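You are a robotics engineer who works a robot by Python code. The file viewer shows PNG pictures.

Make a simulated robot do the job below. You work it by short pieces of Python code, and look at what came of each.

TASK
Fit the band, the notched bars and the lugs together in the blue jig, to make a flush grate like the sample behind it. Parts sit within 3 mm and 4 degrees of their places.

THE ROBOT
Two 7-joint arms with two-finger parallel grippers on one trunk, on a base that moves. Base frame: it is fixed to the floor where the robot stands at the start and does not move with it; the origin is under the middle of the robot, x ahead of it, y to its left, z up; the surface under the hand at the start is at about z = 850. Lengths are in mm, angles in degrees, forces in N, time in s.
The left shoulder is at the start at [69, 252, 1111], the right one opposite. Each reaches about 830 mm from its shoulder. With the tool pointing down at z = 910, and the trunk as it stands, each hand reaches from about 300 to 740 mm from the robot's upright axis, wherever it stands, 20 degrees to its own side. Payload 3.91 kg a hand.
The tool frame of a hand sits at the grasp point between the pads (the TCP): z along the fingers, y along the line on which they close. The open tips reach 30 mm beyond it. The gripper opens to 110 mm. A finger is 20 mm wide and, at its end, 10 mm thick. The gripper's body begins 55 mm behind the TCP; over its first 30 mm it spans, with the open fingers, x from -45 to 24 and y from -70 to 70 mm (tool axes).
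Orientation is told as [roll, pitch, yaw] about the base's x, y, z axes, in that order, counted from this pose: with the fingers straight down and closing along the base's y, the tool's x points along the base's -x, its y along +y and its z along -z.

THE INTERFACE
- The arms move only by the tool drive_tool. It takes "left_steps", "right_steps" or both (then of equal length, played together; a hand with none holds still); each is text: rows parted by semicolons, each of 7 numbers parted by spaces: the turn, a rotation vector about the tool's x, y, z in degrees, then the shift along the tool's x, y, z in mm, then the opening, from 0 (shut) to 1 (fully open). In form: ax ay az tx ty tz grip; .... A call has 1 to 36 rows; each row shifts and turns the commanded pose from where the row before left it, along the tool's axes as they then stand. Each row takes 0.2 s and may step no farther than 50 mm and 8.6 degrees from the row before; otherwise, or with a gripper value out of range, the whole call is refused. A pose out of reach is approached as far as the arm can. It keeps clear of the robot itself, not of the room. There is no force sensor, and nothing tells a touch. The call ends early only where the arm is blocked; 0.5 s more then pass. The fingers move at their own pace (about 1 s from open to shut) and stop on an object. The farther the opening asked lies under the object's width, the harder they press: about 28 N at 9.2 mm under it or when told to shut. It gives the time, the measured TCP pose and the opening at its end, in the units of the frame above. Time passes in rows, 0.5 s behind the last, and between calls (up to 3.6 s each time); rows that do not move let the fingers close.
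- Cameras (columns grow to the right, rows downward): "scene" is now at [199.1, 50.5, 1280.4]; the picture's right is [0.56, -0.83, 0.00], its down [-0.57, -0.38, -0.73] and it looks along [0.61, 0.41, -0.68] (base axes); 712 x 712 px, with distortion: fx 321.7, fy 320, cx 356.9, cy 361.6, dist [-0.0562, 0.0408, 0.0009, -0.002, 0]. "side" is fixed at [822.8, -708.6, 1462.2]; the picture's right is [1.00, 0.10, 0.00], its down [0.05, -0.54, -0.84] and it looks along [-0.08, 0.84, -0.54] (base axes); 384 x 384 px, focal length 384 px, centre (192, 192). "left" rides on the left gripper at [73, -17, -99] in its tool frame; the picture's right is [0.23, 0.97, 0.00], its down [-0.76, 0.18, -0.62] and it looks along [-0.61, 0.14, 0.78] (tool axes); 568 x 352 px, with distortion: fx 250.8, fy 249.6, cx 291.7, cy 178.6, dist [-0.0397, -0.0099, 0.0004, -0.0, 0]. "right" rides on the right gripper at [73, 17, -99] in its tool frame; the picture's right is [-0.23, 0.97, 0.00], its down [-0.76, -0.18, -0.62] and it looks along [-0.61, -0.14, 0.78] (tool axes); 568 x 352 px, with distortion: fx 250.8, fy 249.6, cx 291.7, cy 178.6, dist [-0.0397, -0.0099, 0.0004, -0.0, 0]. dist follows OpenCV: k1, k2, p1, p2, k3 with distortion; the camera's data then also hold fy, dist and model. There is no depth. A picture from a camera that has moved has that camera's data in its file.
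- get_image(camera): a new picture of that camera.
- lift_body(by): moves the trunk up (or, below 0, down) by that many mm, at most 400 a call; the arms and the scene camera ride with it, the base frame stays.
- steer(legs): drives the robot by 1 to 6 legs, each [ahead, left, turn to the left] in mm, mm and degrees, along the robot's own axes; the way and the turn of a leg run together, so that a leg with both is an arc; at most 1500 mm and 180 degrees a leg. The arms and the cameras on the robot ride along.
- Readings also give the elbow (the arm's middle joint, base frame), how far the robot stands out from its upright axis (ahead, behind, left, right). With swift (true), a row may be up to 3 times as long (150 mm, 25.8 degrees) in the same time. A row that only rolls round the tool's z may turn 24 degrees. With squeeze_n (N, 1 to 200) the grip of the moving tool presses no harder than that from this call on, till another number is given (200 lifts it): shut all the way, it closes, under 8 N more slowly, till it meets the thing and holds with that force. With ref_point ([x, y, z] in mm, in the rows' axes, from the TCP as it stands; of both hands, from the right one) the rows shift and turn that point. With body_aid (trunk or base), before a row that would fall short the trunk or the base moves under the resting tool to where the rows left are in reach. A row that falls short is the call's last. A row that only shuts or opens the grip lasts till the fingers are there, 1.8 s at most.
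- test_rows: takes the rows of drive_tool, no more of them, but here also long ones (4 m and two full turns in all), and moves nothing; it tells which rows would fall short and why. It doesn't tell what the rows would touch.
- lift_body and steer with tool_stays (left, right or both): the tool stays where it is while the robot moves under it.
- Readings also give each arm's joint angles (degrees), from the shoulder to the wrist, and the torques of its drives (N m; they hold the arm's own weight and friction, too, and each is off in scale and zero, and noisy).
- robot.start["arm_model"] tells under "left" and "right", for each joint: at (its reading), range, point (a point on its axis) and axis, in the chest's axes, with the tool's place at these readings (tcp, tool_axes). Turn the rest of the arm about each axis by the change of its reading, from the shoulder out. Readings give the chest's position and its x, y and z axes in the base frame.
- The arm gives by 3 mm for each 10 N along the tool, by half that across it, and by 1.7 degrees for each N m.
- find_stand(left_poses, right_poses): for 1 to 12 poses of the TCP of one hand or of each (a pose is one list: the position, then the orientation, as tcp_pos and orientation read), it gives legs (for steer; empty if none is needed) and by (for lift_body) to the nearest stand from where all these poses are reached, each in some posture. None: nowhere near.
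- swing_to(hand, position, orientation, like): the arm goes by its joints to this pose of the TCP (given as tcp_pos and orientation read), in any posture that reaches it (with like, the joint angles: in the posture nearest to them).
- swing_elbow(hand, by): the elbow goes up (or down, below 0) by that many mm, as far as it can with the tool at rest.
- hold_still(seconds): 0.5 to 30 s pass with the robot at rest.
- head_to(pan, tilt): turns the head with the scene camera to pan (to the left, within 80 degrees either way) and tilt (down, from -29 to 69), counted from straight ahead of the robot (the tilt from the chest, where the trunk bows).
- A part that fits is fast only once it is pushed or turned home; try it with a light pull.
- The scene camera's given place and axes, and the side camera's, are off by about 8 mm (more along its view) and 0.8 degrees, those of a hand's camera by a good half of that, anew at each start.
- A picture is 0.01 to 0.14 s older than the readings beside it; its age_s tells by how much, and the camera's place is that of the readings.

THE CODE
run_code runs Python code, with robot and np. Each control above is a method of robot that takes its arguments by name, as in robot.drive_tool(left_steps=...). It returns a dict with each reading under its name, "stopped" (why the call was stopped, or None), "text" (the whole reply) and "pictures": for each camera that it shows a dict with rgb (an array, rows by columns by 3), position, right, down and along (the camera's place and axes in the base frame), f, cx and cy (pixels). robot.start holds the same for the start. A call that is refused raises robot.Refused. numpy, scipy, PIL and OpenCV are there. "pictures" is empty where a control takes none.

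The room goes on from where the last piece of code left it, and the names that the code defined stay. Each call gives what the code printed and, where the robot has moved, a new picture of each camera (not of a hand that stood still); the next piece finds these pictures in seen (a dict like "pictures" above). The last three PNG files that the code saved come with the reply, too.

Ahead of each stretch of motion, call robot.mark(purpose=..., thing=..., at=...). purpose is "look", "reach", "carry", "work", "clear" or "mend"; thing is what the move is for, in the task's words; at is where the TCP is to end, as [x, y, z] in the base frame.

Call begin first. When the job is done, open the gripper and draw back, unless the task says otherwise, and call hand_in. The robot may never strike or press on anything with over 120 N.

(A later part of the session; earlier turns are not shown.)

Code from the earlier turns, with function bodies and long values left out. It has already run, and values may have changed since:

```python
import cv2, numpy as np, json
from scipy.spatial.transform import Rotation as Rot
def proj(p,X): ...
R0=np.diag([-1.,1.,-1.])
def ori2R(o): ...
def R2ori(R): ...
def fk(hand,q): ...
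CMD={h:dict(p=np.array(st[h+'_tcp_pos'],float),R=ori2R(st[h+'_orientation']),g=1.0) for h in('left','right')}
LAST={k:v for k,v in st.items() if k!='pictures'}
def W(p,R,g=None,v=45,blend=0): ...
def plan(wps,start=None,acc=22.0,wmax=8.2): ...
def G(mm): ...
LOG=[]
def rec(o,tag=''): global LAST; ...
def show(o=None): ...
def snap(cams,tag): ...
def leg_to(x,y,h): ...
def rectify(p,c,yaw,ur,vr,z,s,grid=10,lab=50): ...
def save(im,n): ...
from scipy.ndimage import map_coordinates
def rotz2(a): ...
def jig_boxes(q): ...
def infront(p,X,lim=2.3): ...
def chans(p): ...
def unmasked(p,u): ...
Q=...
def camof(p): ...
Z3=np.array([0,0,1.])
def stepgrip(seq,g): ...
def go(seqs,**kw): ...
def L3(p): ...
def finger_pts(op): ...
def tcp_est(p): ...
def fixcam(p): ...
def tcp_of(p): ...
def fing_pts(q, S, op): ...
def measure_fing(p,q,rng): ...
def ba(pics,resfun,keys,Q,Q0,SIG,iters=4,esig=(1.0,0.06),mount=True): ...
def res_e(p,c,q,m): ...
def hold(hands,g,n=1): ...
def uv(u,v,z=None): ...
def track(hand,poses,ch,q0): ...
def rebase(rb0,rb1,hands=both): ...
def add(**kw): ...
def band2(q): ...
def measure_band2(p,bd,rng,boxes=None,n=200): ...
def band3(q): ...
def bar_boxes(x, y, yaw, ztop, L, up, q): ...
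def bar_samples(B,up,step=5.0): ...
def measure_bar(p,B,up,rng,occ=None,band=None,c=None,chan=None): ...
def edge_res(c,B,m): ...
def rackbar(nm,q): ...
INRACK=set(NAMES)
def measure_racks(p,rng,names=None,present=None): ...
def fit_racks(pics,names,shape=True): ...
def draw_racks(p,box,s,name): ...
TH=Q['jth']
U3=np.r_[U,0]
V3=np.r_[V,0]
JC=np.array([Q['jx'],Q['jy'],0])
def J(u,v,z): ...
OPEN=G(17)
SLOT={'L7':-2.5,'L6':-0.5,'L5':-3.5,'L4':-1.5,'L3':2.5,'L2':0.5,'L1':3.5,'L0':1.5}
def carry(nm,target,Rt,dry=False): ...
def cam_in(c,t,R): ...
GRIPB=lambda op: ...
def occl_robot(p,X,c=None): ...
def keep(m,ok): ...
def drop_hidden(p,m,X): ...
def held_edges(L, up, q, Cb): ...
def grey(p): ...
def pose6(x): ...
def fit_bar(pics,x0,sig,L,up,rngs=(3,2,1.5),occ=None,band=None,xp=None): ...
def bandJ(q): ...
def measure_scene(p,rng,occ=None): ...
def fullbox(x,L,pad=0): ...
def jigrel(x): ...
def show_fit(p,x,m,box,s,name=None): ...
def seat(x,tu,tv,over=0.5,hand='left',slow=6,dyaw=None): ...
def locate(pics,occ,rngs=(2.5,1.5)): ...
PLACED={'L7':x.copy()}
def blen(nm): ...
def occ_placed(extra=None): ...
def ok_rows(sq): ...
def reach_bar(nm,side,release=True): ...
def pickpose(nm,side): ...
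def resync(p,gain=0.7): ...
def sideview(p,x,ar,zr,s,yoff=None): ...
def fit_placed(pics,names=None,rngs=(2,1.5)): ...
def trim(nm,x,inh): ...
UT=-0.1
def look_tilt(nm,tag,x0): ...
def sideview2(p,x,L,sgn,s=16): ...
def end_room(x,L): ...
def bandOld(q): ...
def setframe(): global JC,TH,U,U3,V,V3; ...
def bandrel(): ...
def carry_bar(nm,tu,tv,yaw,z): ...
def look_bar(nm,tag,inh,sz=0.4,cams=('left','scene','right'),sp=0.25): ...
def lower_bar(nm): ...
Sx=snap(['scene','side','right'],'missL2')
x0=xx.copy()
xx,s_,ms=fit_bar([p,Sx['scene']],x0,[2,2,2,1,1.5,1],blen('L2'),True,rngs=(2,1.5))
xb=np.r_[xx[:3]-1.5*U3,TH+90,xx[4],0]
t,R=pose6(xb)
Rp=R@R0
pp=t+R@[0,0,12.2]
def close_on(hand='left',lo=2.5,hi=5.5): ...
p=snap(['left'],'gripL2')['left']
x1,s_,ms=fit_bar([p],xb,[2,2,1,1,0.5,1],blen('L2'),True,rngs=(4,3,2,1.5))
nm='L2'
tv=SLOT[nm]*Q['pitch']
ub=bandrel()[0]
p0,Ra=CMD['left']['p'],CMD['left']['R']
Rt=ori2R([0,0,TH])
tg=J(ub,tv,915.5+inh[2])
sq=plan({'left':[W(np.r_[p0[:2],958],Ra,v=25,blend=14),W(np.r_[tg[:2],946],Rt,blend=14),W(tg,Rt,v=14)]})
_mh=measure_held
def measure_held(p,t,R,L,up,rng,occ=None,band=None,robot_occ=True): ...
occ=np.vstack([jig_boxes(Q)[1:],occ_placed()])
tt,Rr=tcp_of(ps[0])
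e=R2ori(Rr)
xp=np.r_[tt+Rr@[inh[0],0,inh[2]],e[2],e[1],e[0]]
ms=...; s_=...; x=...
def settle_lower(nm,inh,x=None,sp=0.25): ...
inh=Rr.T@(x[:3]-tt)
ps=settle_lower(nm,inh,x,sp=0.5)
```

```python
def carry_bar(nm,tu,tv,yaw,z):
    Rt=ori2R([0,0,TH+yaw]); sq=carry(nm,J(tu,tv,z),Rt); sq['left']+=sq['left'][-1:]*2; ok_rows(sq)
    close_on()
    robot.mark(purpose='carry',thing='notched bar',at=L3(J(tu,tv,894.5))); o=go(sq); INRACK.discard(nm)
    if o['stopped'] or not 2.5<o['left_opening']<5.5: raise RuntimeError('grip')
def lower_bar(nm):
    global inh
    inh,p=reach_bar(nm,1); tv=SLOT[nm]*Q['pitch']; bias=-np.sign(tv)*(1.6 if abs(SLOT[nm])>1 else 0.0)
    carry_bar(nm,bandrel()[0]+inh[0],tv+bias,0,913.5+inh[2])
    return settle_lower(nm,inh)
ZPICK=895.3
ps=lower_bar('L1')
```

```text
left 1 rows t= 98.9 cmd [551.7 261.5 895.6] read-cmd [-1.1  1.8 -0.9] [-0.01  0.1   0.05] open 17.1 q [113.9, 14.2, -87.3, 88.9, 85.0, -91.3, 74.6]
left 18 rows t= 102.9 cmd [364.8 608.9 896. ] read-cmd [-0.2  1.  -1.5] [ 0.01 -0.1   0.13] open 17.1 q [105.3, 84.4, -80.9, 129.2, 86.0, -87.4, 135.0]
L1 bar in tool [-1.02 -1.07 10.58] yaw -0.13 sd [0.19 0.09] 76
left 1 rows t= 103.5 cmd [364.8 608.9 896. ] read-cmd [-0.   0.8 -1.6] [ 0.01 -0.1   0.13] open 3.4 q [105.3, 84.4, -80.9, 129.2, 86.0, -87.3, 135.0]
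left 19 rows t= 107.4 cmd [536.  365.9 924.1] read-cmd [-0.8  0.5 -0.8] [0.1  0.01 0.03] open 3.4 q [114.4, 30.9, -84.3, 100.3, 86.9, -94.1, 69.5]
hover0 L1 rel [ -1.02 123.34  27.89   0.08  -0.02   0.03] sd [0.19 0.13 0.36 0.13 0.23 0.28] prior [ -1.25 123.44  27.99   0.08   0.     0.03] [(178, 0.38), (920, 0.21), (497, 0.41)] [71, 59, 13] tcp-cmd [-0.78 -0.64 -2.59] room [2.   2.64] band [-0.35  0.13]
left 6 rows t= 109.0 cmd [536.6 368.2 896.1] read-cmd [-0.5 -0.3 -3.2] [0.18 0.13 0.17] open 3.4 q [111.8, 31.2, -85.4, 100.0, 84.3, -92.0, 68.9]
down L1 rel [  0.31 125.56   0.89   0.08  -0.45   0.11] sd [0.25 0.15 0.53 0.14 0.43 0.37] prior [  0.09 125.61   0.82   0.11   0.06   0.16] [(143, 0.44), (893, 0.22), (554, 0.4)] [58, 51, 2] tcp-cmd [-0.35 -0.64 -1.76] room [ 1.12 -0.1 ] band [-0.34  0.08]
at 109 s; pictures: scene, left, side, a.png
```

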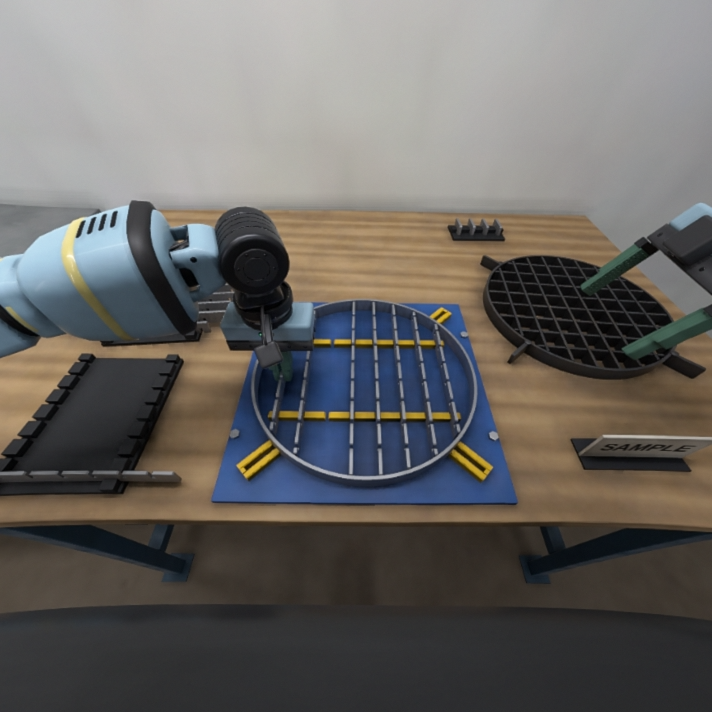

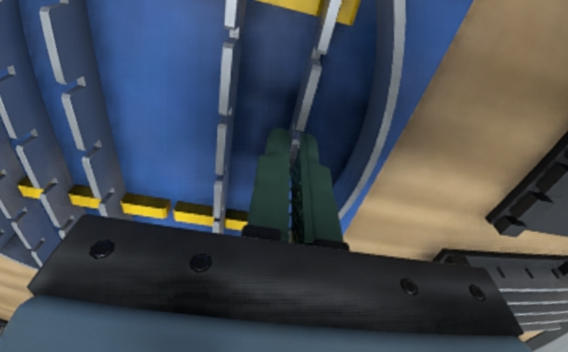

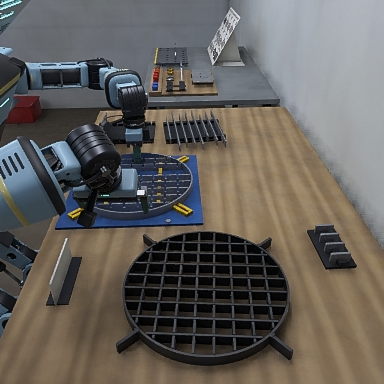

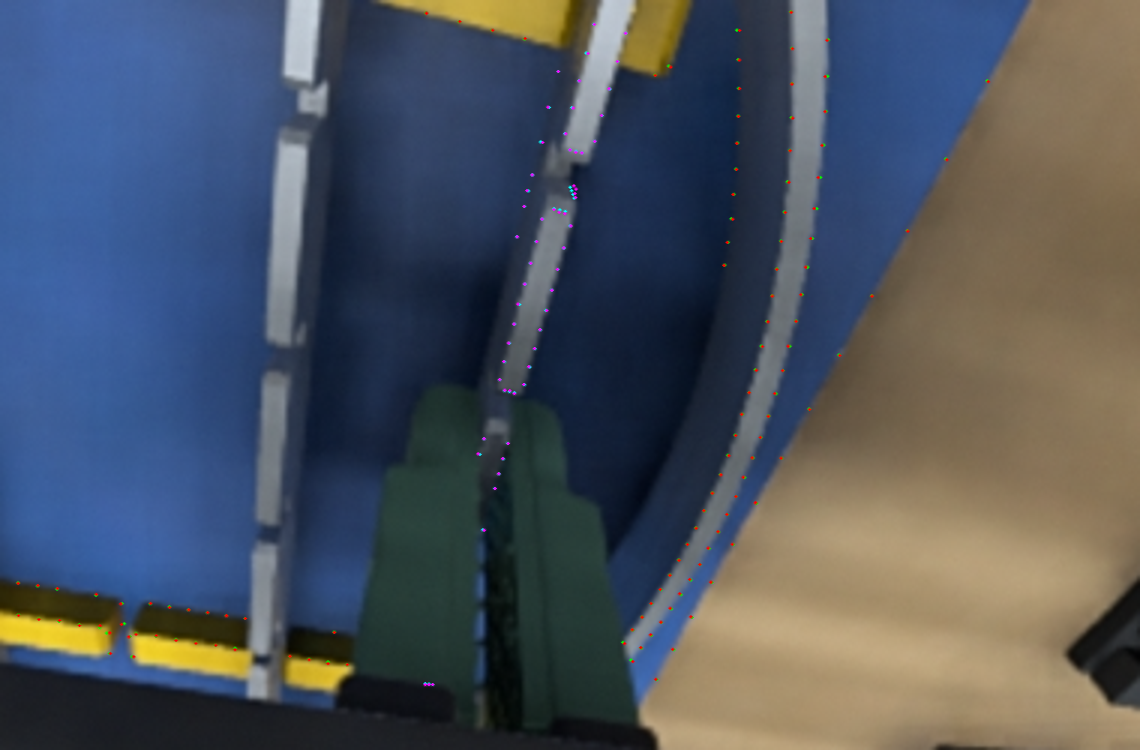

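```python
_=fit_placed(ps[:1],['L1','L3','L2','L6']); _=fit_placed(ps[1:2])
print(tcp_of(ps[0])[0])
```

```text
L1 [  0.52 125.64   0.     0.07  -0.     0.05] [0.18 0.13] [57]
   L3 [ 0.15 89.3   0.   -0.12 -0.   -0.32] [0.15 0.07] [104]
   L2 [-0.57 18.36  0.   -0.05  0.   -0.68] [0.14 0.08] [124]
   L6 [ -0.53 -18.08  -0.    -0.05   0.    -0.96] [0.23 0.15] [91]
   L7 [ -0.93 -90.09  -0.    -0.07  -0.     0.32] [0.42 0.13] [195]
   L6 [ -0.71 -18.28  -0.    -0.01   0.    -0.1 ] [0.4  0.12] [194]
   L5 [  -0.93 -125.36   -0.     -0.02    0.      0.17] [0.52 0.15] [182]
   L4 [ -0.16 -53.75  -0.    -0.17   0.    -0.13] [0.4  0.12] [181]
   L3 [-0.5  89.52 -0.    0.02 -0.    0.05] [0.41 0.21] [101]
   L2 [-0.78 18.31 -0.    0.03 -0.    0.01] [0.4  0.11] [192]
   L1 [  0.18 125.66  -0.     0.1   -0.    -0.11] [0.55 0.35] [52]
[536.24 367.54 894.32]
at 109 s; pictures: none, as the robot has not moved
```

```python
robot.mark(purpose='carry',thing='notched bar',at=L3(CMD['left']['p']-0.9*U3))
o=go({'left':[(CMD['left']['p']-0.9*U3-0.3*Z3,CMD['left']['R'],0.0)]})
PLACED.pop('L1'); x,ps,ms=look_bar('L1','trim',inh,1.0,sp=0.5); PLACED['L1']=x.copy()
f=fit_placed(ps[:1],['L1','L3','L2','L6'])
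UT=-0.3
if abs(jigrel(f['L1'])[0]+0.1)<0.45: ps=lower_bar('L0')
```

```text
left 1 rows t= 109.4 cmd [535.5 367.7 895.8] read-cmd [-0.4  1.1 -1. ] [0.1  0.01 0.07] open 3.4 q [111.7, 31.3, -85.4, 100.3, 84.1, -91.9, 69.1]
trim L1 rel [ -0.67 125.72   0.44   0.13  -0.29  -0.04] sd [0.24 0.15 0.53 0.14 0.35 0.38] prior [ -0.88 125.79   0.31   0.11  -0.04   0.06] [(139, 0.4), (905, 0.22), (543, 0.41)] [55, 50, 9] tcp-cmd [-0.29 -0.14 -1.97] room [0.48 0.46] band [-0.35  0.13]
   L1 [ -0.59 125.75   0.     0.11  -0.    -0.14] [0.18 0.13] [53]
   L3 [ 0.02 89.55 -0.   -0.09 -0.   -0.37] [0.15 0.07] [102]
   L2 [-0.49 18.57  0.   -0.04  0.   -0.73] [0.14 0.08] [123]
   L6 [ -0.46 -17.93  -0.    -0.04   0.    -0.98] [0.23 0.15] [91]
at 109 s; pictures: scene, side
```

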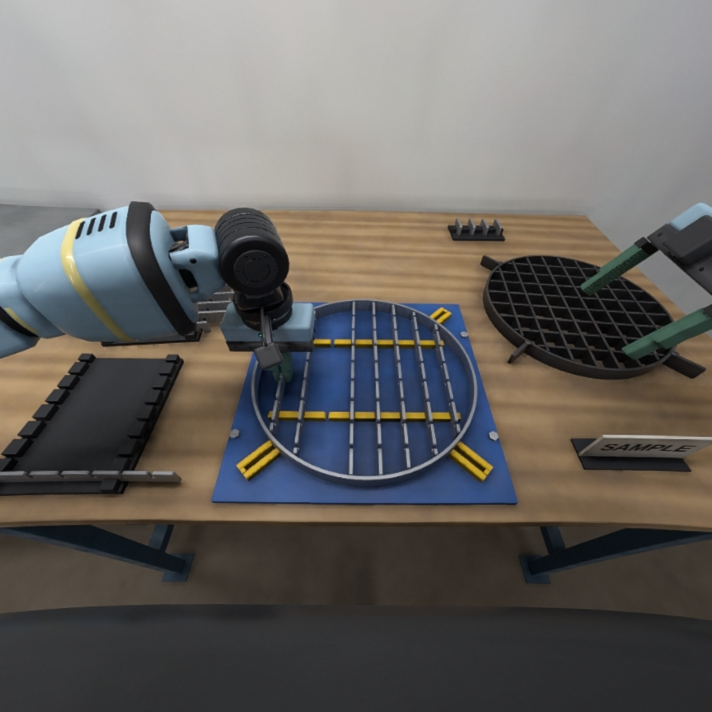

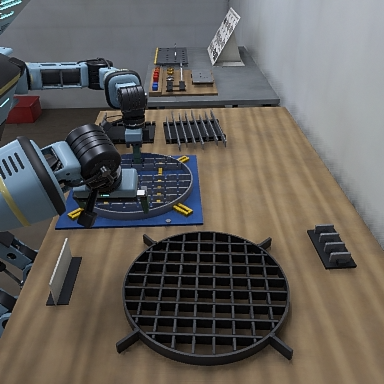

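```python
UT=-0.3
ps=lower_bar('L0')
f=fit_placed(ps[:1],['L1','L3','L0','L2','L6','L4'])
```

```text
left 1 rows t= 110.0 cmd [535.5 367.7 895.8] read-cmd [-0.4  1.1 -1. ] [ 0.01 -0.1  -0.13] open 16.5 q [111.7, 31.3, -85.4, 100.4, 84.1, -91.9, 68.8]
left 18 rows t= 114.1 cmd [338.1 605.1 896. ] read-cmd [-0.3  0.8 -0.7] [-0.18 -0.13 -0.31] open 16.5 q [107.0, 88.8, -82.7, 134.3, 86.5, -86.5, 135.5]
L0 bar in tool [ 0.05 -0.79 11.62] yaw 0.23 sd [0.29 0.09] 65
left 1 rows t= 114.6 cmd [338.1 605.1 896. ] read-cmd [-0.2  0.9 -0.7] [-0.18 -0.13  0.09] open 3.8 q [106.9, 88.8, -82.7, 134.3, 86.5, -86.5, 135.9]
left 19 rows t= 118.5 cmd [546.9 294.9 925.1] read-cmd [ 0.7  0.4 -1. ] [-0.13  0.18  0.23] open 3.8 q [115.4, 19.5, -84.7, 93.0, 86.8, -94.2, 73.7]
hover0 L0 rel [ 1.02 50.97 27.9   0.21  0.09 -0.08] sd [0.25 0.13 0.37 0.1  0.23 0.29] prior [ 0.79 51.   27.99  0.18  0.09 -0.1 ] [(234, 0.3), (854, 0.18), (427, 0.37)] [63, 76, 23] tcp-cmd [ 1.3  -1.02 -2.59] room [ 2.97 -0.08] band [-0.44  0.11]
left 1 rows t= 119.0 cmd [545.3 296.  924.9] read-cmd [ 0.   2.  -1.9] [-0.2  -0.03 -0.15] open 3.8 q [115.4, 20.0, -84.6, 93.8, 86.9, -94.3, 73.5]
hover1 L0 rel [-0.98 53.68 28.41 -0.17 -0.03 -0.11] sd [0.25 0.13 0.37 0.1  0.23 0.29] prior [-1.21 53.65 28.42 -0.31 -0.06 -0.14] [(238, 0.29), (827, 0.18), (425, 0.38)] [63, 75, 25] tcp-cmd [ 0.55  0.31 -1.96] room [-0.11  1.23] band [-0.41  0.12]
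left 1 rows t= 119.5 cmd [546.  294.6 924.2] read-cmd [-0.7 -0.4 -2. ] [-0.21  0.07 -0.35] open 3.8 q [115.3, 19.6, -84.7, 93.5, 86.8, -94.2, 73.5]
hover2 L0 rel [-1.06 51.21 27.65 -0.26  0.1  -0.12] sd [0.25 0.13 0.37 0.1  0.23 0.29] prior [-1.33 51.19 27.65 -0.38  0.04 -0.11] [(240, 0.29), (838, 0.17), (422, 0.34)] [62, 74, 25] tcp-cmd [ 0.03 -0.77 -2.02] room [0.51 2.23] band [-0.43  0.1 ]
left 1 rows t= 120.1 cmd [546.5 295.7 924.2] read-cmd [-0.   0.7 -1.3] [-0.21  0.07  0.09] open 3.8 q [115.3, 19.7, -84.6, 93.5, 86.8, -94.3, 74.0]
hover3 L0 rel [-0.86 52.48 27.81  0.32  0.1  -0.13] sd [0.25 0.13 0.37 0.11 0.23 0.3 ] prior [-1.12 52.41 27.8   0.13  0.07 -0.16] [(242, 0.32), (831, 0.18), (436, 0.37)] [63, 76, 28] tcp-cmd [-0.41 -0.59 -1.86] room [0.79 1.11] band [-0.45  0.08]
left 6 rows t= 121.8 cmd [546.9 297.1 896.3] read-cmd [ 0.3 -0.6 -0.6] [-0.21  0.07 -0.05] open 3.8 q [113.4, 20.1, -86.9, 93.5, 84.9, -91.4, 73.4]
down L0 rel [-0.76 53.92  0.07 -0.1   1.   -0.13] sd [0.31 0.16 0.73 0.11 0.54 0.44] prior [-0.72 53.96  0.41 -0.06  0.06 -0.09] [(186, 0.39), (821, 0.2), (525, 0.37)] [46, 70, 0] tcp-cmd [-0.61 -0.41 -1.35] room [-0.56  1.15] band [-0.15  0.14]
Traceback (most recent call last):
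  File "code53", line 2, in <module>
    ps=lower_bar('L0')
  File "code50", line 10, in lower_bar
    return settle_lower(nm,inh)
  File "code49", line 26, in settle_lower
    if abs(r[0])>1.2 or abs(r[1]-tv)>1 or abs(r[2])>1.5 or abs(r[4])>0.6: raise RuntimeError('not seated')
                                                                          ^^^^^^^^^^^^^^^^^^^^^^^^^^^^^^^^
RuntimeError: not seated
at 122 s; pictures: scene, left, side, a.png
```

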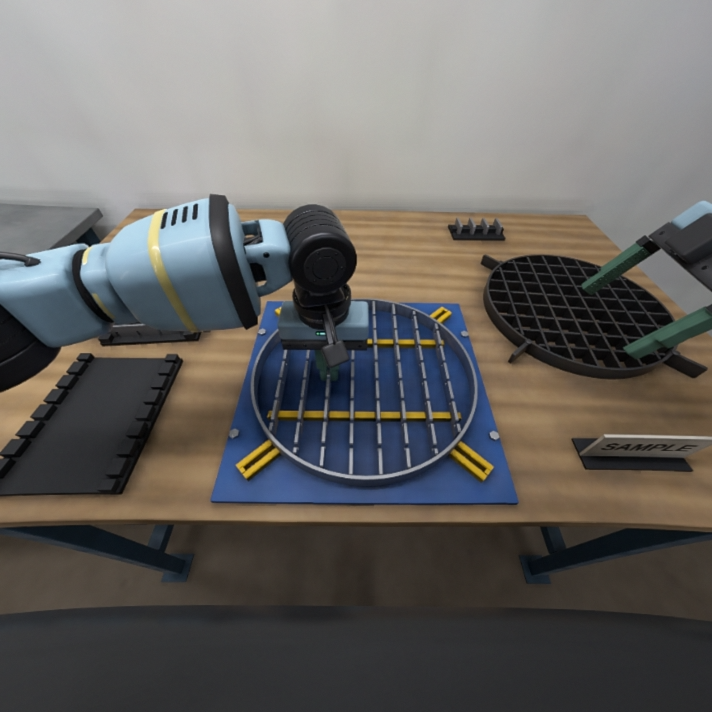

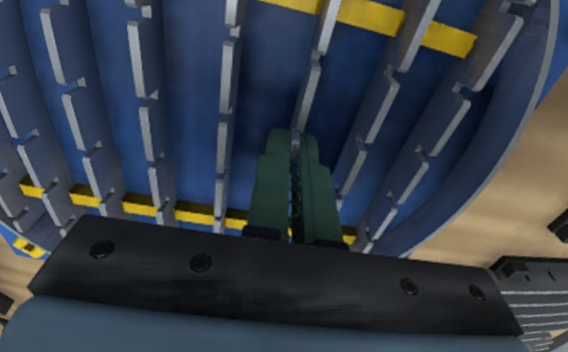

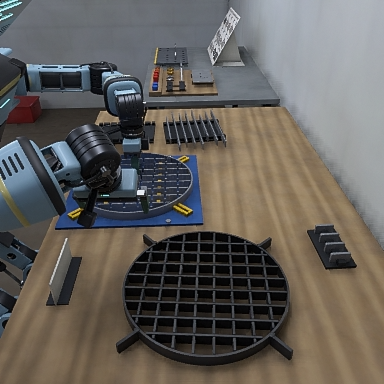

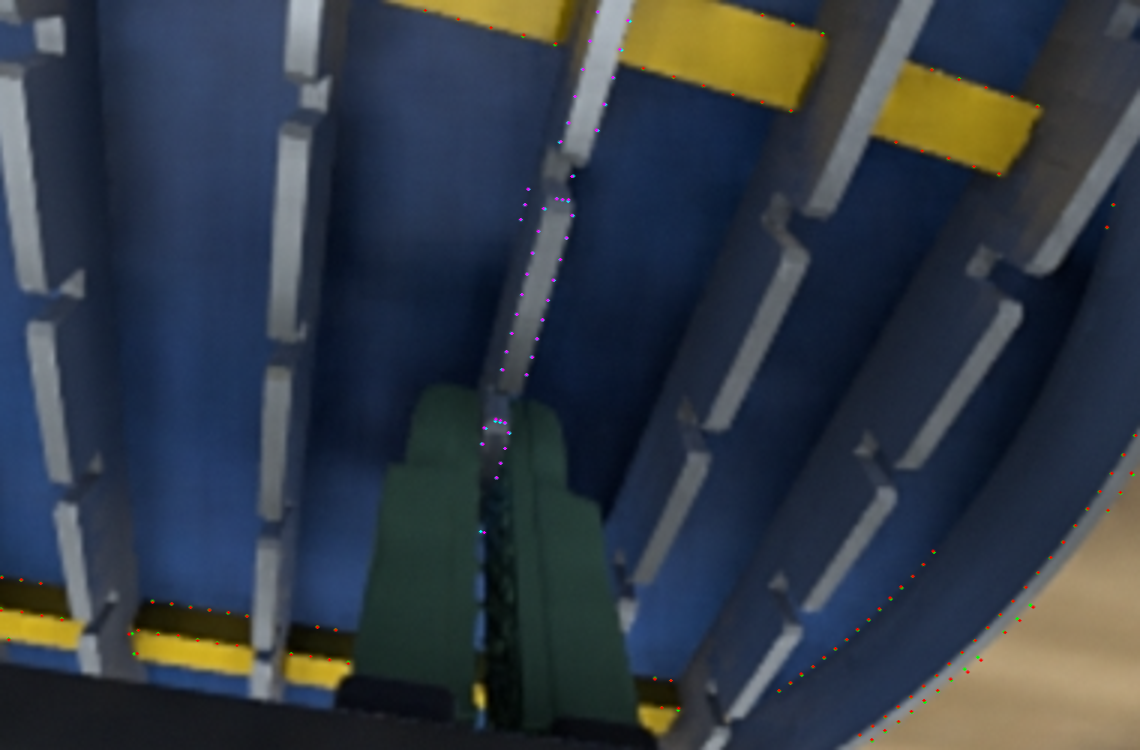

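```python
_fb=fit_bar
def fit_bar(pics,x0,sig,L,up,rngs=(3,2,1.5),occ=None,band=None,xp=None,multi=True):
    if not multi: return _fb(pics,x0,sig,L,up,rngs,occ,band,xp)
    xp=np.array(x0 if xp is None else xp,float)
    x1,_,_=_fb(pics,x0,sig,L,up,rngs,occ,band,xp); best=None; a=pose6(x1)[1][:,0]; a0=a@(x1[:3]-xp[:3])
    for d in(-2.1,-1.4,-0.7,0,0.7,1.4,2.1):
        xs=x1.copy(); xs[:3]+=a*(d-a0); xq=xp.copy(); xq[:3]+=a*d*0.7
        x,s_,ms=_fb(pics,xs,sig,L,up,(1.2,1.2),occ,band,xq); t,R=pose6(x); sc=0
        for p,m in zip(pics,ms):
            if len(m[0]):
                r=((proj(camof(p),m[0][:,:3]@R.T+t)-m[1])*m[2]).sum(1); k=m[0][:,9]
                sc+=(np.exp(-0.5*(r/0.5)**2)*(k>=3)*(1 if p['cam']=='left' else 0.15)).sum()
        sc-=0.5*(a@(x[:3]-xp[:3])/1.5)**2
        if best is None or sc>best[0]: best=(sc,x,s_,ms)
    return best[1:]
ps=[[p for p in LOG if p['tag']=='downL0' and p['cam']==c][0] for c in('left','scene','right')]
PLACED['L0'][2:]=[883,TH,0,0]
f=fit_placed(ps[:1],['L1','L3','L0','L2','L6','L4'])
for tag in('astrideL0','astrideL1','astrideL2','astrideL3'):
    p=[p for p in LOG if p['tag']==tag][0]; nm=tag[-2:]; tt,Rr=tcp_of(p)
    xx,s_,ms=fit_bar([p],np.r_[Q[nm+'x'],Q[nm+'y'],Q['rz'],Q[nm+'a'],0,0],[1.5,1.5,0.3,0.3,0.1,0.5],blen(nm),True,rngs=(4,2.5,1.5)); print(tag,Rr.T@(xx[:3]-tt),s_[:2])
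print('joint FK against pictures')
prev=None
for p in LOG:
    if p['cam']=='left' and 'mj' in p and p['tag'][-2:] in('L0','L2'):
        r=p['read']; a_,b_,_=fk('left',r['left_joint angles']); cR=np.array(r['chest axes']).T
        print(p['tag'],(tcp_of(p)[0]-cR@a_).round(2),r['chest position'],r['left_joint angles'],r['left_joint torques'])
```

```text
L1 [ -0.03 125.29  -0.    -0.21   0.     0.39] [0.23 0.09] [119]
   L3 [ 0.03 89.14  0.   -0.1   0.    0.09] [0.18 0.1 ] [87]
   L0 [-0.63 54.06 -0.   -0.04 -0.   -0.22] [0.24 0.14] [43]
   L2 [-0.27 17.93  0.   -0.08 -0.   -0.16] [0.16 0.07] [98]
   L6 [ -0.25 -18.68   0.    -0.04   0.    -0.41] [0.13 0.07] [104]
   L4 [  0.26 -53.98   0.    -0.17   0.    -0.59] [0.14 0.08] [108]
astrideL0 [-1.96 -0.78 11.55] [0.2  0.09]
astrideL1 [-1.02 -1.06 10.6 ] [0.19 0.09]
astrideL2 [-1.36 -0.56 11.29] [0.21 0.09]
astrideL3 [-2.51 -1.71 11.18] [0.2  0.09]
joint FK against pictures
hoverL2 [ 101.55  184.48 1118.39] [102.2, 184.2, 1118.1] [116.0, 13.8, -85.0, 88.5, 86.7, -94.2, 74.8] [18.97, 0.11, 8.94, 0.43, -0.11, -0.11, 0.1]
hover1L2 [ 101.66  183.94 1117.59] [100.4, 185.7, 1118.2] [116.6, 14.3, -86.1, 89.6, 87.4, -93.4, 75.5] [18.89, 0.14, 8.53, -0.51, -0.19, -0.04, 0.02]
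hover2L2 [ 101.78  184.29 1117.64] [100.5, 185.7, 1118.3] [116.5, 14.0, -86.1, 89.1, 87.3, -93.3, 74.8] [18.73, -0.24, 8.4, -0.16, -0.2, -0.09, 0.05]
downL2 [ 101.23  183.64 1117.4 ] [100.4, 185.6, 1118.3] [114.0, 14.4, -87.4, 89.3, 84.7, -91.2, 74.9] [18.34, -1.03, 7.94, -0.07, -0.09, -0.22, 0.11]
hover0L0 [ 101.01  183.59 1118.82] [101.0, 184.5, 1119.1] [115.4, 19.5, -84.7, 93.0, 86.8, -94.2, 73.7] [19.39, 0.11, 8.78, 0.21, -0.03, -0.2, 0.08]
hover1L0 [ 101.16  184.06 1118.5 ] [100.9, 184.6, 1119.1] [115.4, 20.0, -84.6, 93.8, 86.9, -94.3, 73.5] [18.49, -0.18, 8.63, -0.15, -0.04, -0.11, 0.07]
hover2L0 [ 101.15  184.07 1119.09] [101.0, 184.5, 1119.1] [115.3, 19.6, -84.7, 93.5, 86.8, -94.2, 73.5] [19.13, -0.61, 8.32, -0.19, -0.23, -0.11, 0.12]
hover3L0 [ 100.93  184.43 1118.68] [101.0, 184.5, 1119.1] [115.3, 19.7, -84.6, 93.5, 86.8, -94.3, 74.0] [19.13, 0.1, 8.91, -0.41, -0.11, -0.21, 0.05]
downL0 [ 101.11  183.99 1119.32] [100.8, 184.4, 1119.2] [113.4, 20.1, -86.9, 93.5, 84.9, -91.4, 73.4] [19.88, 0.83, 8.75, -0.24, -0.4, -0.27, 0.1]
at 122 s; pictures: none, as the robot has not moved
```

```python
def notchview(p,ur,vr,s=8,z=None):
    im=rectify(camof(p),JC[:2],TH,ur,vr,z or Q['zp']+25,s,grid=0); im=np.clip(im*1.3,0,255).astype(np.uint8)
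    for k in range(8):
        for d in(-3.8,3.8):
            r=int(round((ur[1]-((k-3.5)*Q['pitch']+d))*s))
            if 0<=r<im.shape[0]: im[r,::5]=(255,0,0)
    return im
save(notchview(ps[0],(-70,0),(-65,135),7),'a.png')
save(notchview(ps[1],(-140,-35),(-135,135),5),'b.png')
```

```text
at 122 s; pictures: a.png, b.png
```

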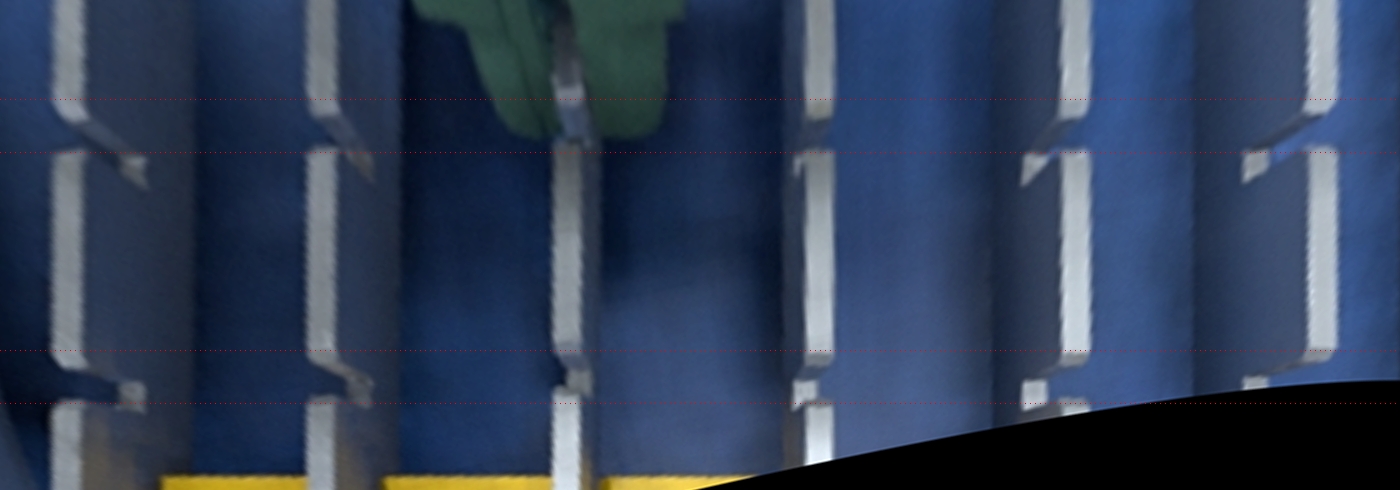

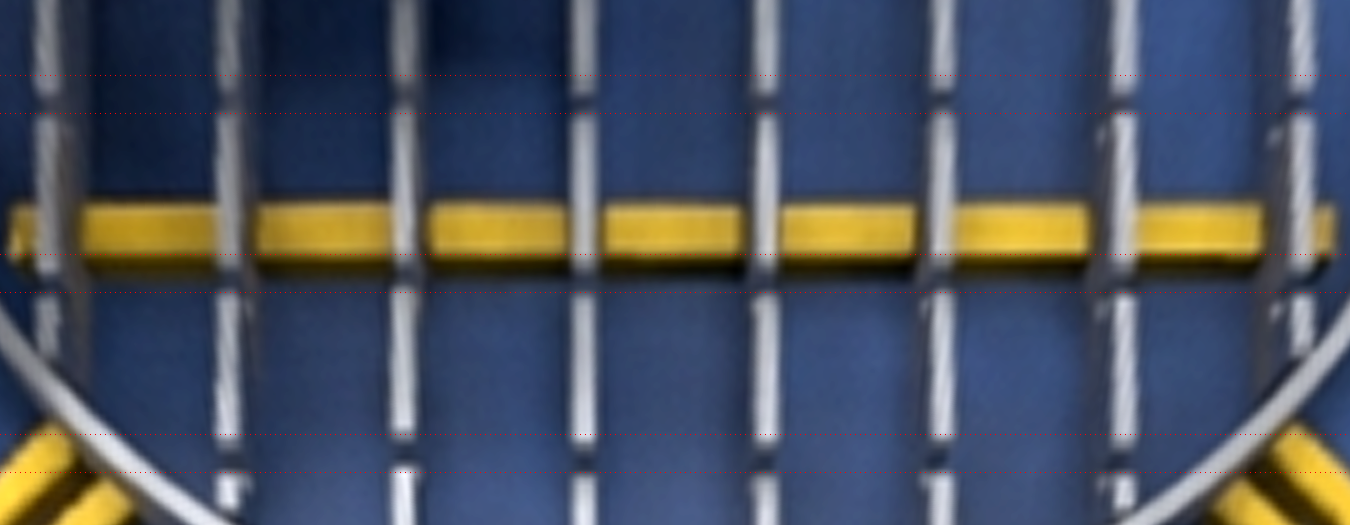

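```python
robot.mark(purpose='carry',thing='notched bar',at=L3(CMD['left']['p']-1.0*U3))
p0,Ra=CMD['left']['p'].copy(),CMD['left']['R']
o=go({'left':[(p0-0.5*U3,Ra,0.0),(p0-1.0*U3,Ra,0.0)]})
PLACED.pop('L0'); inh=np.array([-1.55,0,11.6]); x,ps,ms=look_bar('L0','trim',inh,0.5,sp=0.1); PLACED['L0']=x.copy()
save(notchview(ps[0],(-70,0),(-65,135),7),'a.png')
save(notchview(ps[1],(-140,-35),(-135,135),5),'b.png')
f=fit_placed(ps[:1],['L1','L3','L0','L2','L6','L4'])
```

```text
left 2 rows t= 122.7 cmd [545.6 296.7 896.3] read-cmd [ 0.7  0.1 -0.8] [-0.01  0.1  -0.05] open 3.8 q [113.3, 20.0, -86.9, 93.6, 84.9, -91.5, 73.6]
trim L0 rel [ 0.38 53.57 -0.36  0.    0.07 -0.05] sd [0.21 0.14 0.45 0.1  0.1  0.43] prior [ 0.13 53.56 -0.22  0.    0.08 -0.06] [(180, 0.43), (818, 0.18), (524, 0.39)] [48, 64, 0] tcp-cmd [ 0.   -0.57 -2.  ] room [1.02 0.18] band [-0.08  0.2 ]
   L1 [ -0.81 125.41   0.01  -0.18   0.     0.49] [0.15 0.09] [123]
   L3 [ 0.6  89.36 -0.   -0.08  0.    0.24] [0.24 0.1 ] [83]
   L0 [ 0.34 53.52  0.    0.01 -0.    0.  ] [0.19 0.14] [48]
   L2 [-0.31 18.26  0.   -0.05 -0.   -0.25] [0.16 0.07] [92]
   L6 [ -0.29 -18.32   0.    -0.05   0.    -0.47] [0.13 0.07] [100]
   L4 [  0.35 -53.63   0.    -0.19   0.    -0.66] [0.14 0.08] [109]
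at 123 s; pictures: scene, side, a.png, b.png
```

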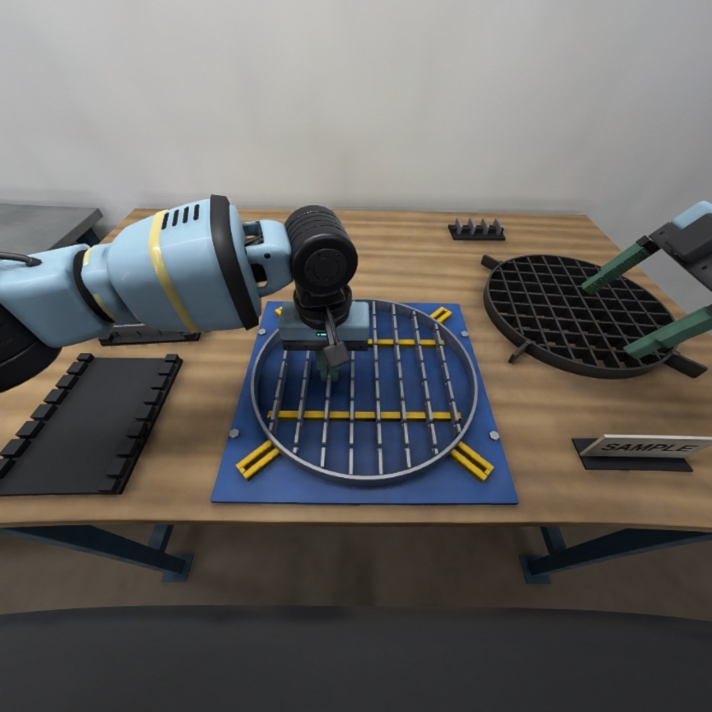

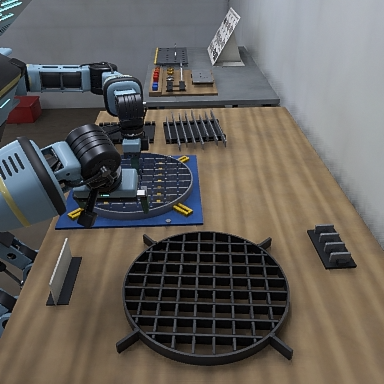

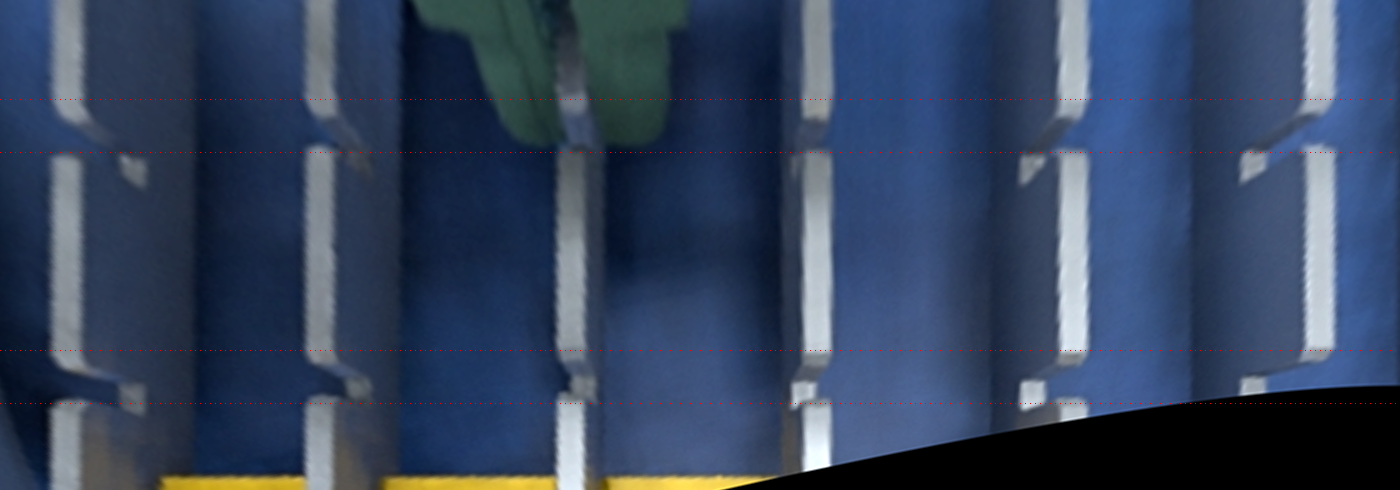

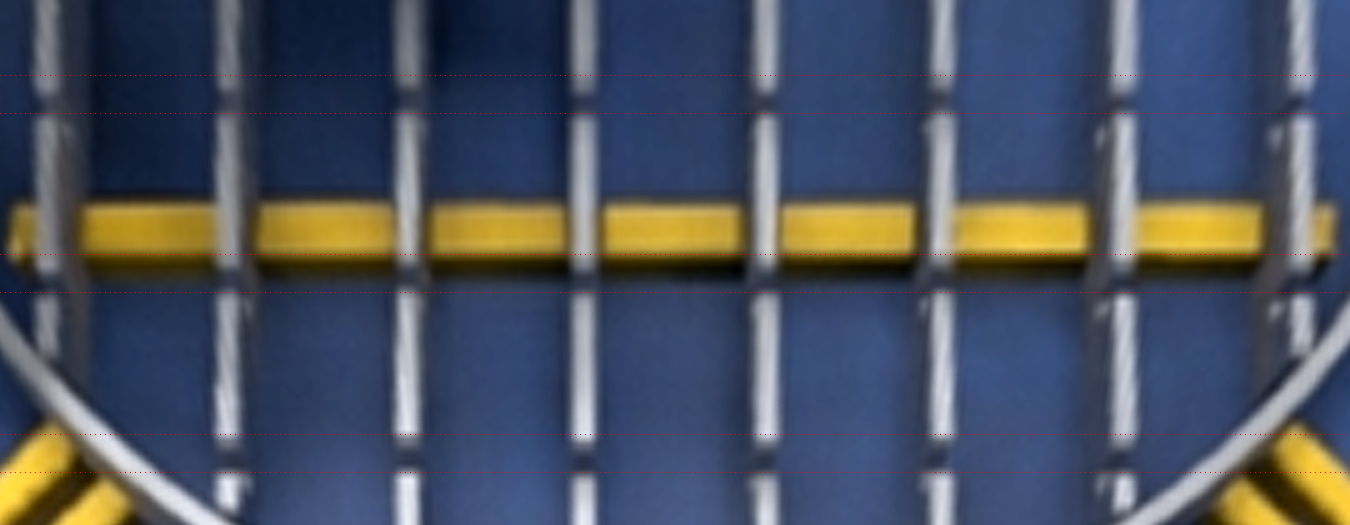

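```python
res=[]
uj,vj=JC@U3,JC@V3
pk=[(676,543),(864,562)]; pl=[(uj-125.5,vj),(uj+125.5,vj)]
for su in range(80,241,20):
  for sv in range(160,421,20):
    for h in range(-45,6,5):
        Rz=rotz2(h); ax=np.array([su,sv]); sh=ax+Rz@[69,252]
        d=[np.linalg.norm(np.array(p)-sh) for p in pk+pl]; loc=[Rz.T@(np.array(p)-ax) for p in pk+pl]
        q2=[np.degrees(np.arctan2(l[1]-252,l[0]-69))+np.degrees(np.arccos(np.clip((335**2+dd**2-308**2)/(2*335*dd),-1,1))) for l,dd in zip(loc,d)]
        m=min((600-max(d))/1.0,(min(d)-280),(min(q2)+15)*5,(82-max(q2))*5,loc[2][0]-320)
        res.append((round(m),su,sv,h,np.round(d),np.round(q2),loc[2].round()))
res.sort(key=lambda r:-r[0]+abs(r[3])*0.5)
for r in res[:10]: print(r)
```

```text
(39, 140, 360, -25, array([367., 555., 421., 561.]), array([74., 54.,  2.,  8.]), array([370., -43.]))
(39, 160, 380, -25, array([349., 535., 433., 561.]), array([73., 55., -3.,  5.]), array([360., -69.]))
(34, 180, 420, -30, array([316., 500., 448., 556.]), array([75., 62., -5.,  7.]), array([367., -82.]))
(30, 160, 360, -25, array([347., 535., 414., 547.]), array([76., 57.,  0.,  9.]), array([351., -51.]))
(30, 180, 400, -25, array([332., 516., 447., 563.]), array([70., 56., -8.,  2.]), array([350., -96.]))
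(27, 140, 340, -20, array([385., 573., 422., 570.]), array([69., 47., -1.,  3.]), array([358., -56.]))
(26, 140, 320, -20, array([385., 574., 404., 556.]), array([72., 49.,  2.,  7.]), array([351., -37.]))
(26, 160, 360, -20, array([366., 553., 433., 569.]), array([67., 48., -5.,  1.]), array([346., -82.]))
(31, 160, 420, -30, array([336., 520., 453., 569.]), array([74., 60., -3.,  6.]), array([385., -72.]))
(24, 140, 300, -20, array([386., 575., 386., 543.]), array([74., 50.,  5., 11.]), array([344., -18.]))
at 123 s; pictures: none, as the robot has not moved
```

```python
robot.mark(purpose='clear',thing='notched bar',at=L3(np.r_[CMD['left']['p'][:2],955]))
o=go(hold(['left'],OPEN,1))
if o['left_opening']<15: o=go(hold(['left'],OPEN,1))
sq=plan({'left':[W(np.r_[CMD['left']['p'][:2],957],CMD['left']['R'],v=28)]}); sq['left']=stepgrip(sq['left'],OPEN); o=go(sq)
pp,Rp=pickpose('U0',-1)
robot.mark(purpose='reach',thing='notched bar',at=L3(pp))
rb0=LAST['robot x, y, heading']; lg=leg_to(*uv(145,355),TH-25); print(lg)
o=rec(robot.steer(legs=[lg])); show(); rebase(rb0,LAST['robot x, y, heading'])
SB=snap(['left','scene','right','side'],'standB'); ps=[SB[c] for c in('left','scene','right')]
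print(locate(ps,occ_placed(),rngs=(3,2,1.5)),bandrel(),[p['e'].round(2) for p in ps])
tt,Rr=tcp_of(ps[0]); print(tt-CMD['left']['p'],R2ori(Rr),R2ori(CMD['left']['R']))
f=fit_placed(ps[:1]); save(notchview(ps[0],(-110,80),(-140,140),5),'a.png')
```

```text
left 1 rows t= 123.2 cmd [545.6 296.7 896.3] read-cmd [ 0.9  0.1 -0.4] [-0.11  0.09 -0.05] open 16.8 q [113.3, 20.0, -86.8, 93.6, 84.8, -91.5, 73.6]
left 4 rows t= 124.3 cmd [545.6 296.7 957. ] read-cmd [ 0.5  1.9 -2.3] [-0.11  0.09 -0.05] open 16.8 q [117.9, 19.9, -82.6, 93.5, 89.5, -97.0, 73.8]
[26.203467479727035, 199.19525802263487, -24.73081303109732]
stopped None | time 126.8 | left_tcp_pos [591.8, 275.9, 955.3] | left_orientation [0.0, 0.1, -16.0] | left_opening 16.8 | right_tcp_pos [487.7, -86.9, 1018.5] | right_orientation [-0.1, -30.2, 71.8] | right_opening 110.1 | robot x, y, heading [89.7, 372.5, -16.2] | left_joint angles [117.9, 19.8, -82.7, 93.4, 89.4, -97.0, 73.8] | right_joint angles [119.7, 66.2, -78.6, 95.7, 116.9, -85.5, -56.7] | chest position [140.0, 354.2, 1118.4] | 
[(416, 0.29), (903, 0.2), (498, 0.43)] [0.09 0.29] [array([ 0.26,  0.07, -0.56,  0.03, -0.03,  0.01]), array([-0.09, -0.57,  0.11, -0.02,  0.  , -0.03]), array([ 0.1 ,  0.19, -0.76, -0.02,  0.  ,  0.01])]
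[ 3.52 -7.48 -2.86] [  0.01   0.03 -16.05] [  0.     0.   -15.95]
   L7 [ -0.04 -90.15   0.    -0.08  -0.    -0.75] [0.15 0.1 ] [198]
   L6 [ -0.09 -18.58   0.    -0.03   0.    -0.01] [0.2  0.09] [100]
   L5 [  -0.11 -125.41    0.      0.02    0.     -0.82] [0.14 0.11] [184]
   L4 [  0.52 -53.93   0.    -0.18   0.    -0.27] [0.2  0.09] [172]
   L3 [ 0.25 89.31  0.   -0.01 -0.    0.34] [0.24 0.11] [133]
   L2 [-0.27 18.07  0.   -0.06  0.   -0.49] [0.19 0.1 ] [123]
   L1 [ -0.27 125.49  -0.    -0.02   0.     0.04] [0.26 0.12] [109]
   L0 [ 1.57 53.27  0.    0.    0.    0.05] [0.31 0.12] [59]
at 127 s; pictures: scene, right, left, side, a.png
```

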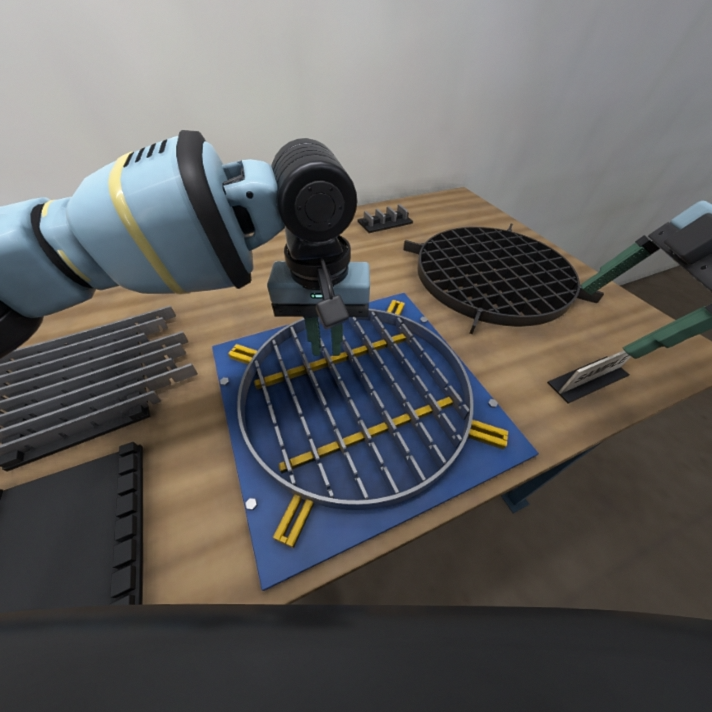

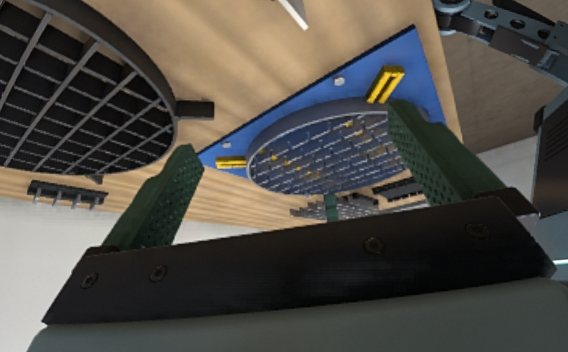

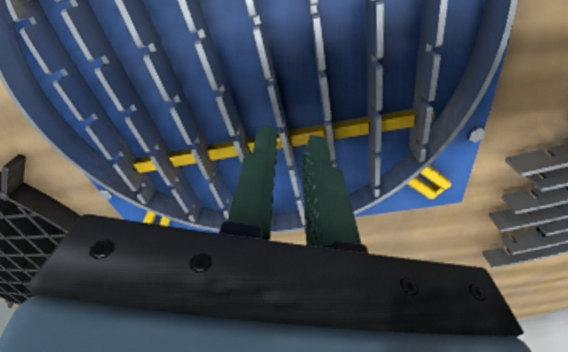

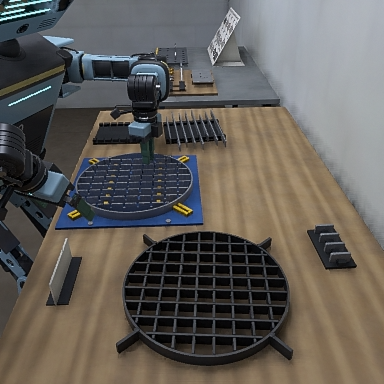

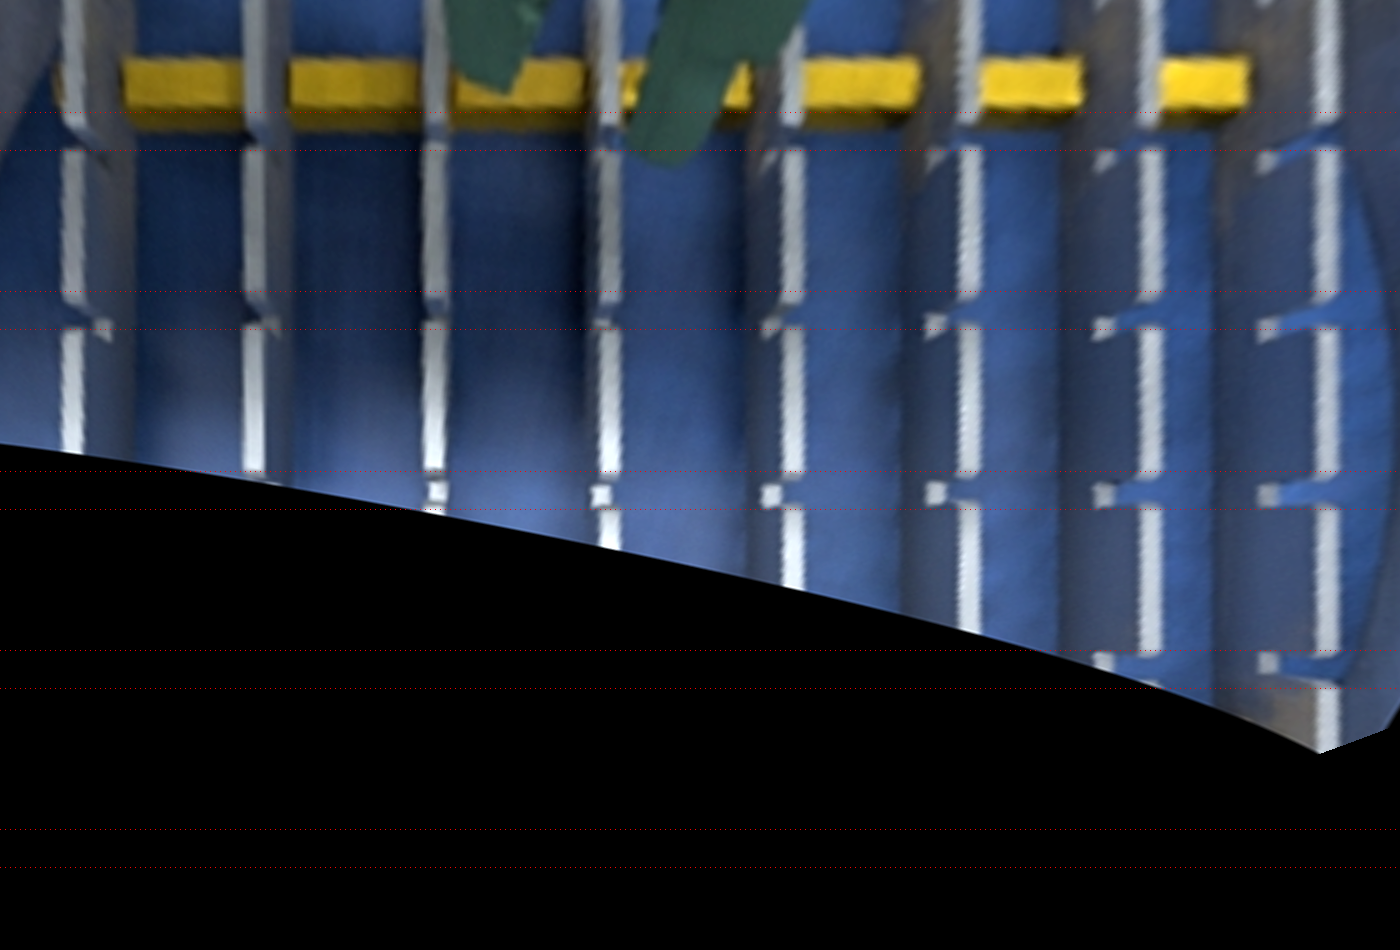

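```python
CMD['left']['p']=np.r_[tt[:2],CMD['left']['p'][2]]; CMD['left']['R']=ori2R([0,0,R2ori(Rr)[2]])
tr,Rr2=tcp_of(SB['right']); CMD['right']['p']=np.r_[tr[:2],1020]; CMD['right']['R']=Rr2
def top_profile(p,x,ar,step=0.1):
    c=camof(p); t,R=pose6(x); a=np.arange(ar[0],ar[1],step); out=0
    for y in(-0.8,0,0.8):
        X=np.c_[a,0*a+y,0*a]@R.T+t; u=proj(c,X); out=out+map_coordinates(chans(p)['R'],[u[:,1],u[:,0]],order=3,prefilter=False,mode='nearest')/3
    ok=infront(c,X)&unmasked(p,u)&~occl_robot(p,X)
    return a,out,ok
import matplotlib; matplotlib.use('Agg'); import matplotlib.pyplot as plt
LOW=sorted(SLOT,key=SLOT.get)
for nm in LOW: PLACED[nm]=np.r_[J(0,jigrel(f[nm])[1],Q['zp']+25),f[nm][3],0,0]
fig,ax=plt.subplots(2,1,figsize=(16,10))
for i,p in enumerate(ps[:2]):
    for nm in LOW:
        a,pr,ok=top_profile(p,PLACED[nm],(-40,70) if i==0 else (-135,0)); ax[i].plot(a,np.where(ok,pr,np.nan),label=nm)
    ax[i].grid(); ax[i].legend()
plt.tight_layout(); plt.savefig('a.png',dpi=90); plt.close()
from scipy.ndimage import gaussian_filter1d
def notch_edges(p):
    # the tooth ends that face away from the camera are sharp: compare those
    cu=(camof(p)['position']-JC)@U3; rows={}
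    for nm in LOW:
        a,pr,ok=top_profile(p,PLACED[nm],(-135,135)); g=gaussian_filter1d(pr,4,order=1); out=[]
        for k in range(8):
            n=(k-3.5)*Q['pitch']; s=1 if n>cu else -1; e0=n-s*3.2; m=(np.abs(a-e0)<2.2)
            if ok[m].all() and abs(n)<blen(nm)/2-8: w=np.maximum(-s*g[m],0)**3; out.append((w*a[m]).sum()/max(w.sum(),1e-9)-e0)
            else: out.append(np.nan)
        rows[nm]=np.array(out)
    M=np.array([rows[n] for n in LOW]); D=M-np.nanmedian(M,0)
    return D
for p in ps[:2]+[q for q in LOG if q['tag']=='trimL0' and q['cam'] in('left','scene')]:
    D=notch_edges(p); print(p['tag'],p['cam'],dict(zip(LOW,np.nanmedian(D,1).round(2).tolist())))
```

```text
Traceback (most recent call last):
  File "code59", line 9, in <module>
    import matplotlib; matplotlib.use('Agg'); import matplotlib.pyplot as plt
    ^^^^^^^^^^^^^^^^^
ModuleNotFoundError: No module named 'matplotlib'
at 127 s; pictures: none, as the robot has not moved
```

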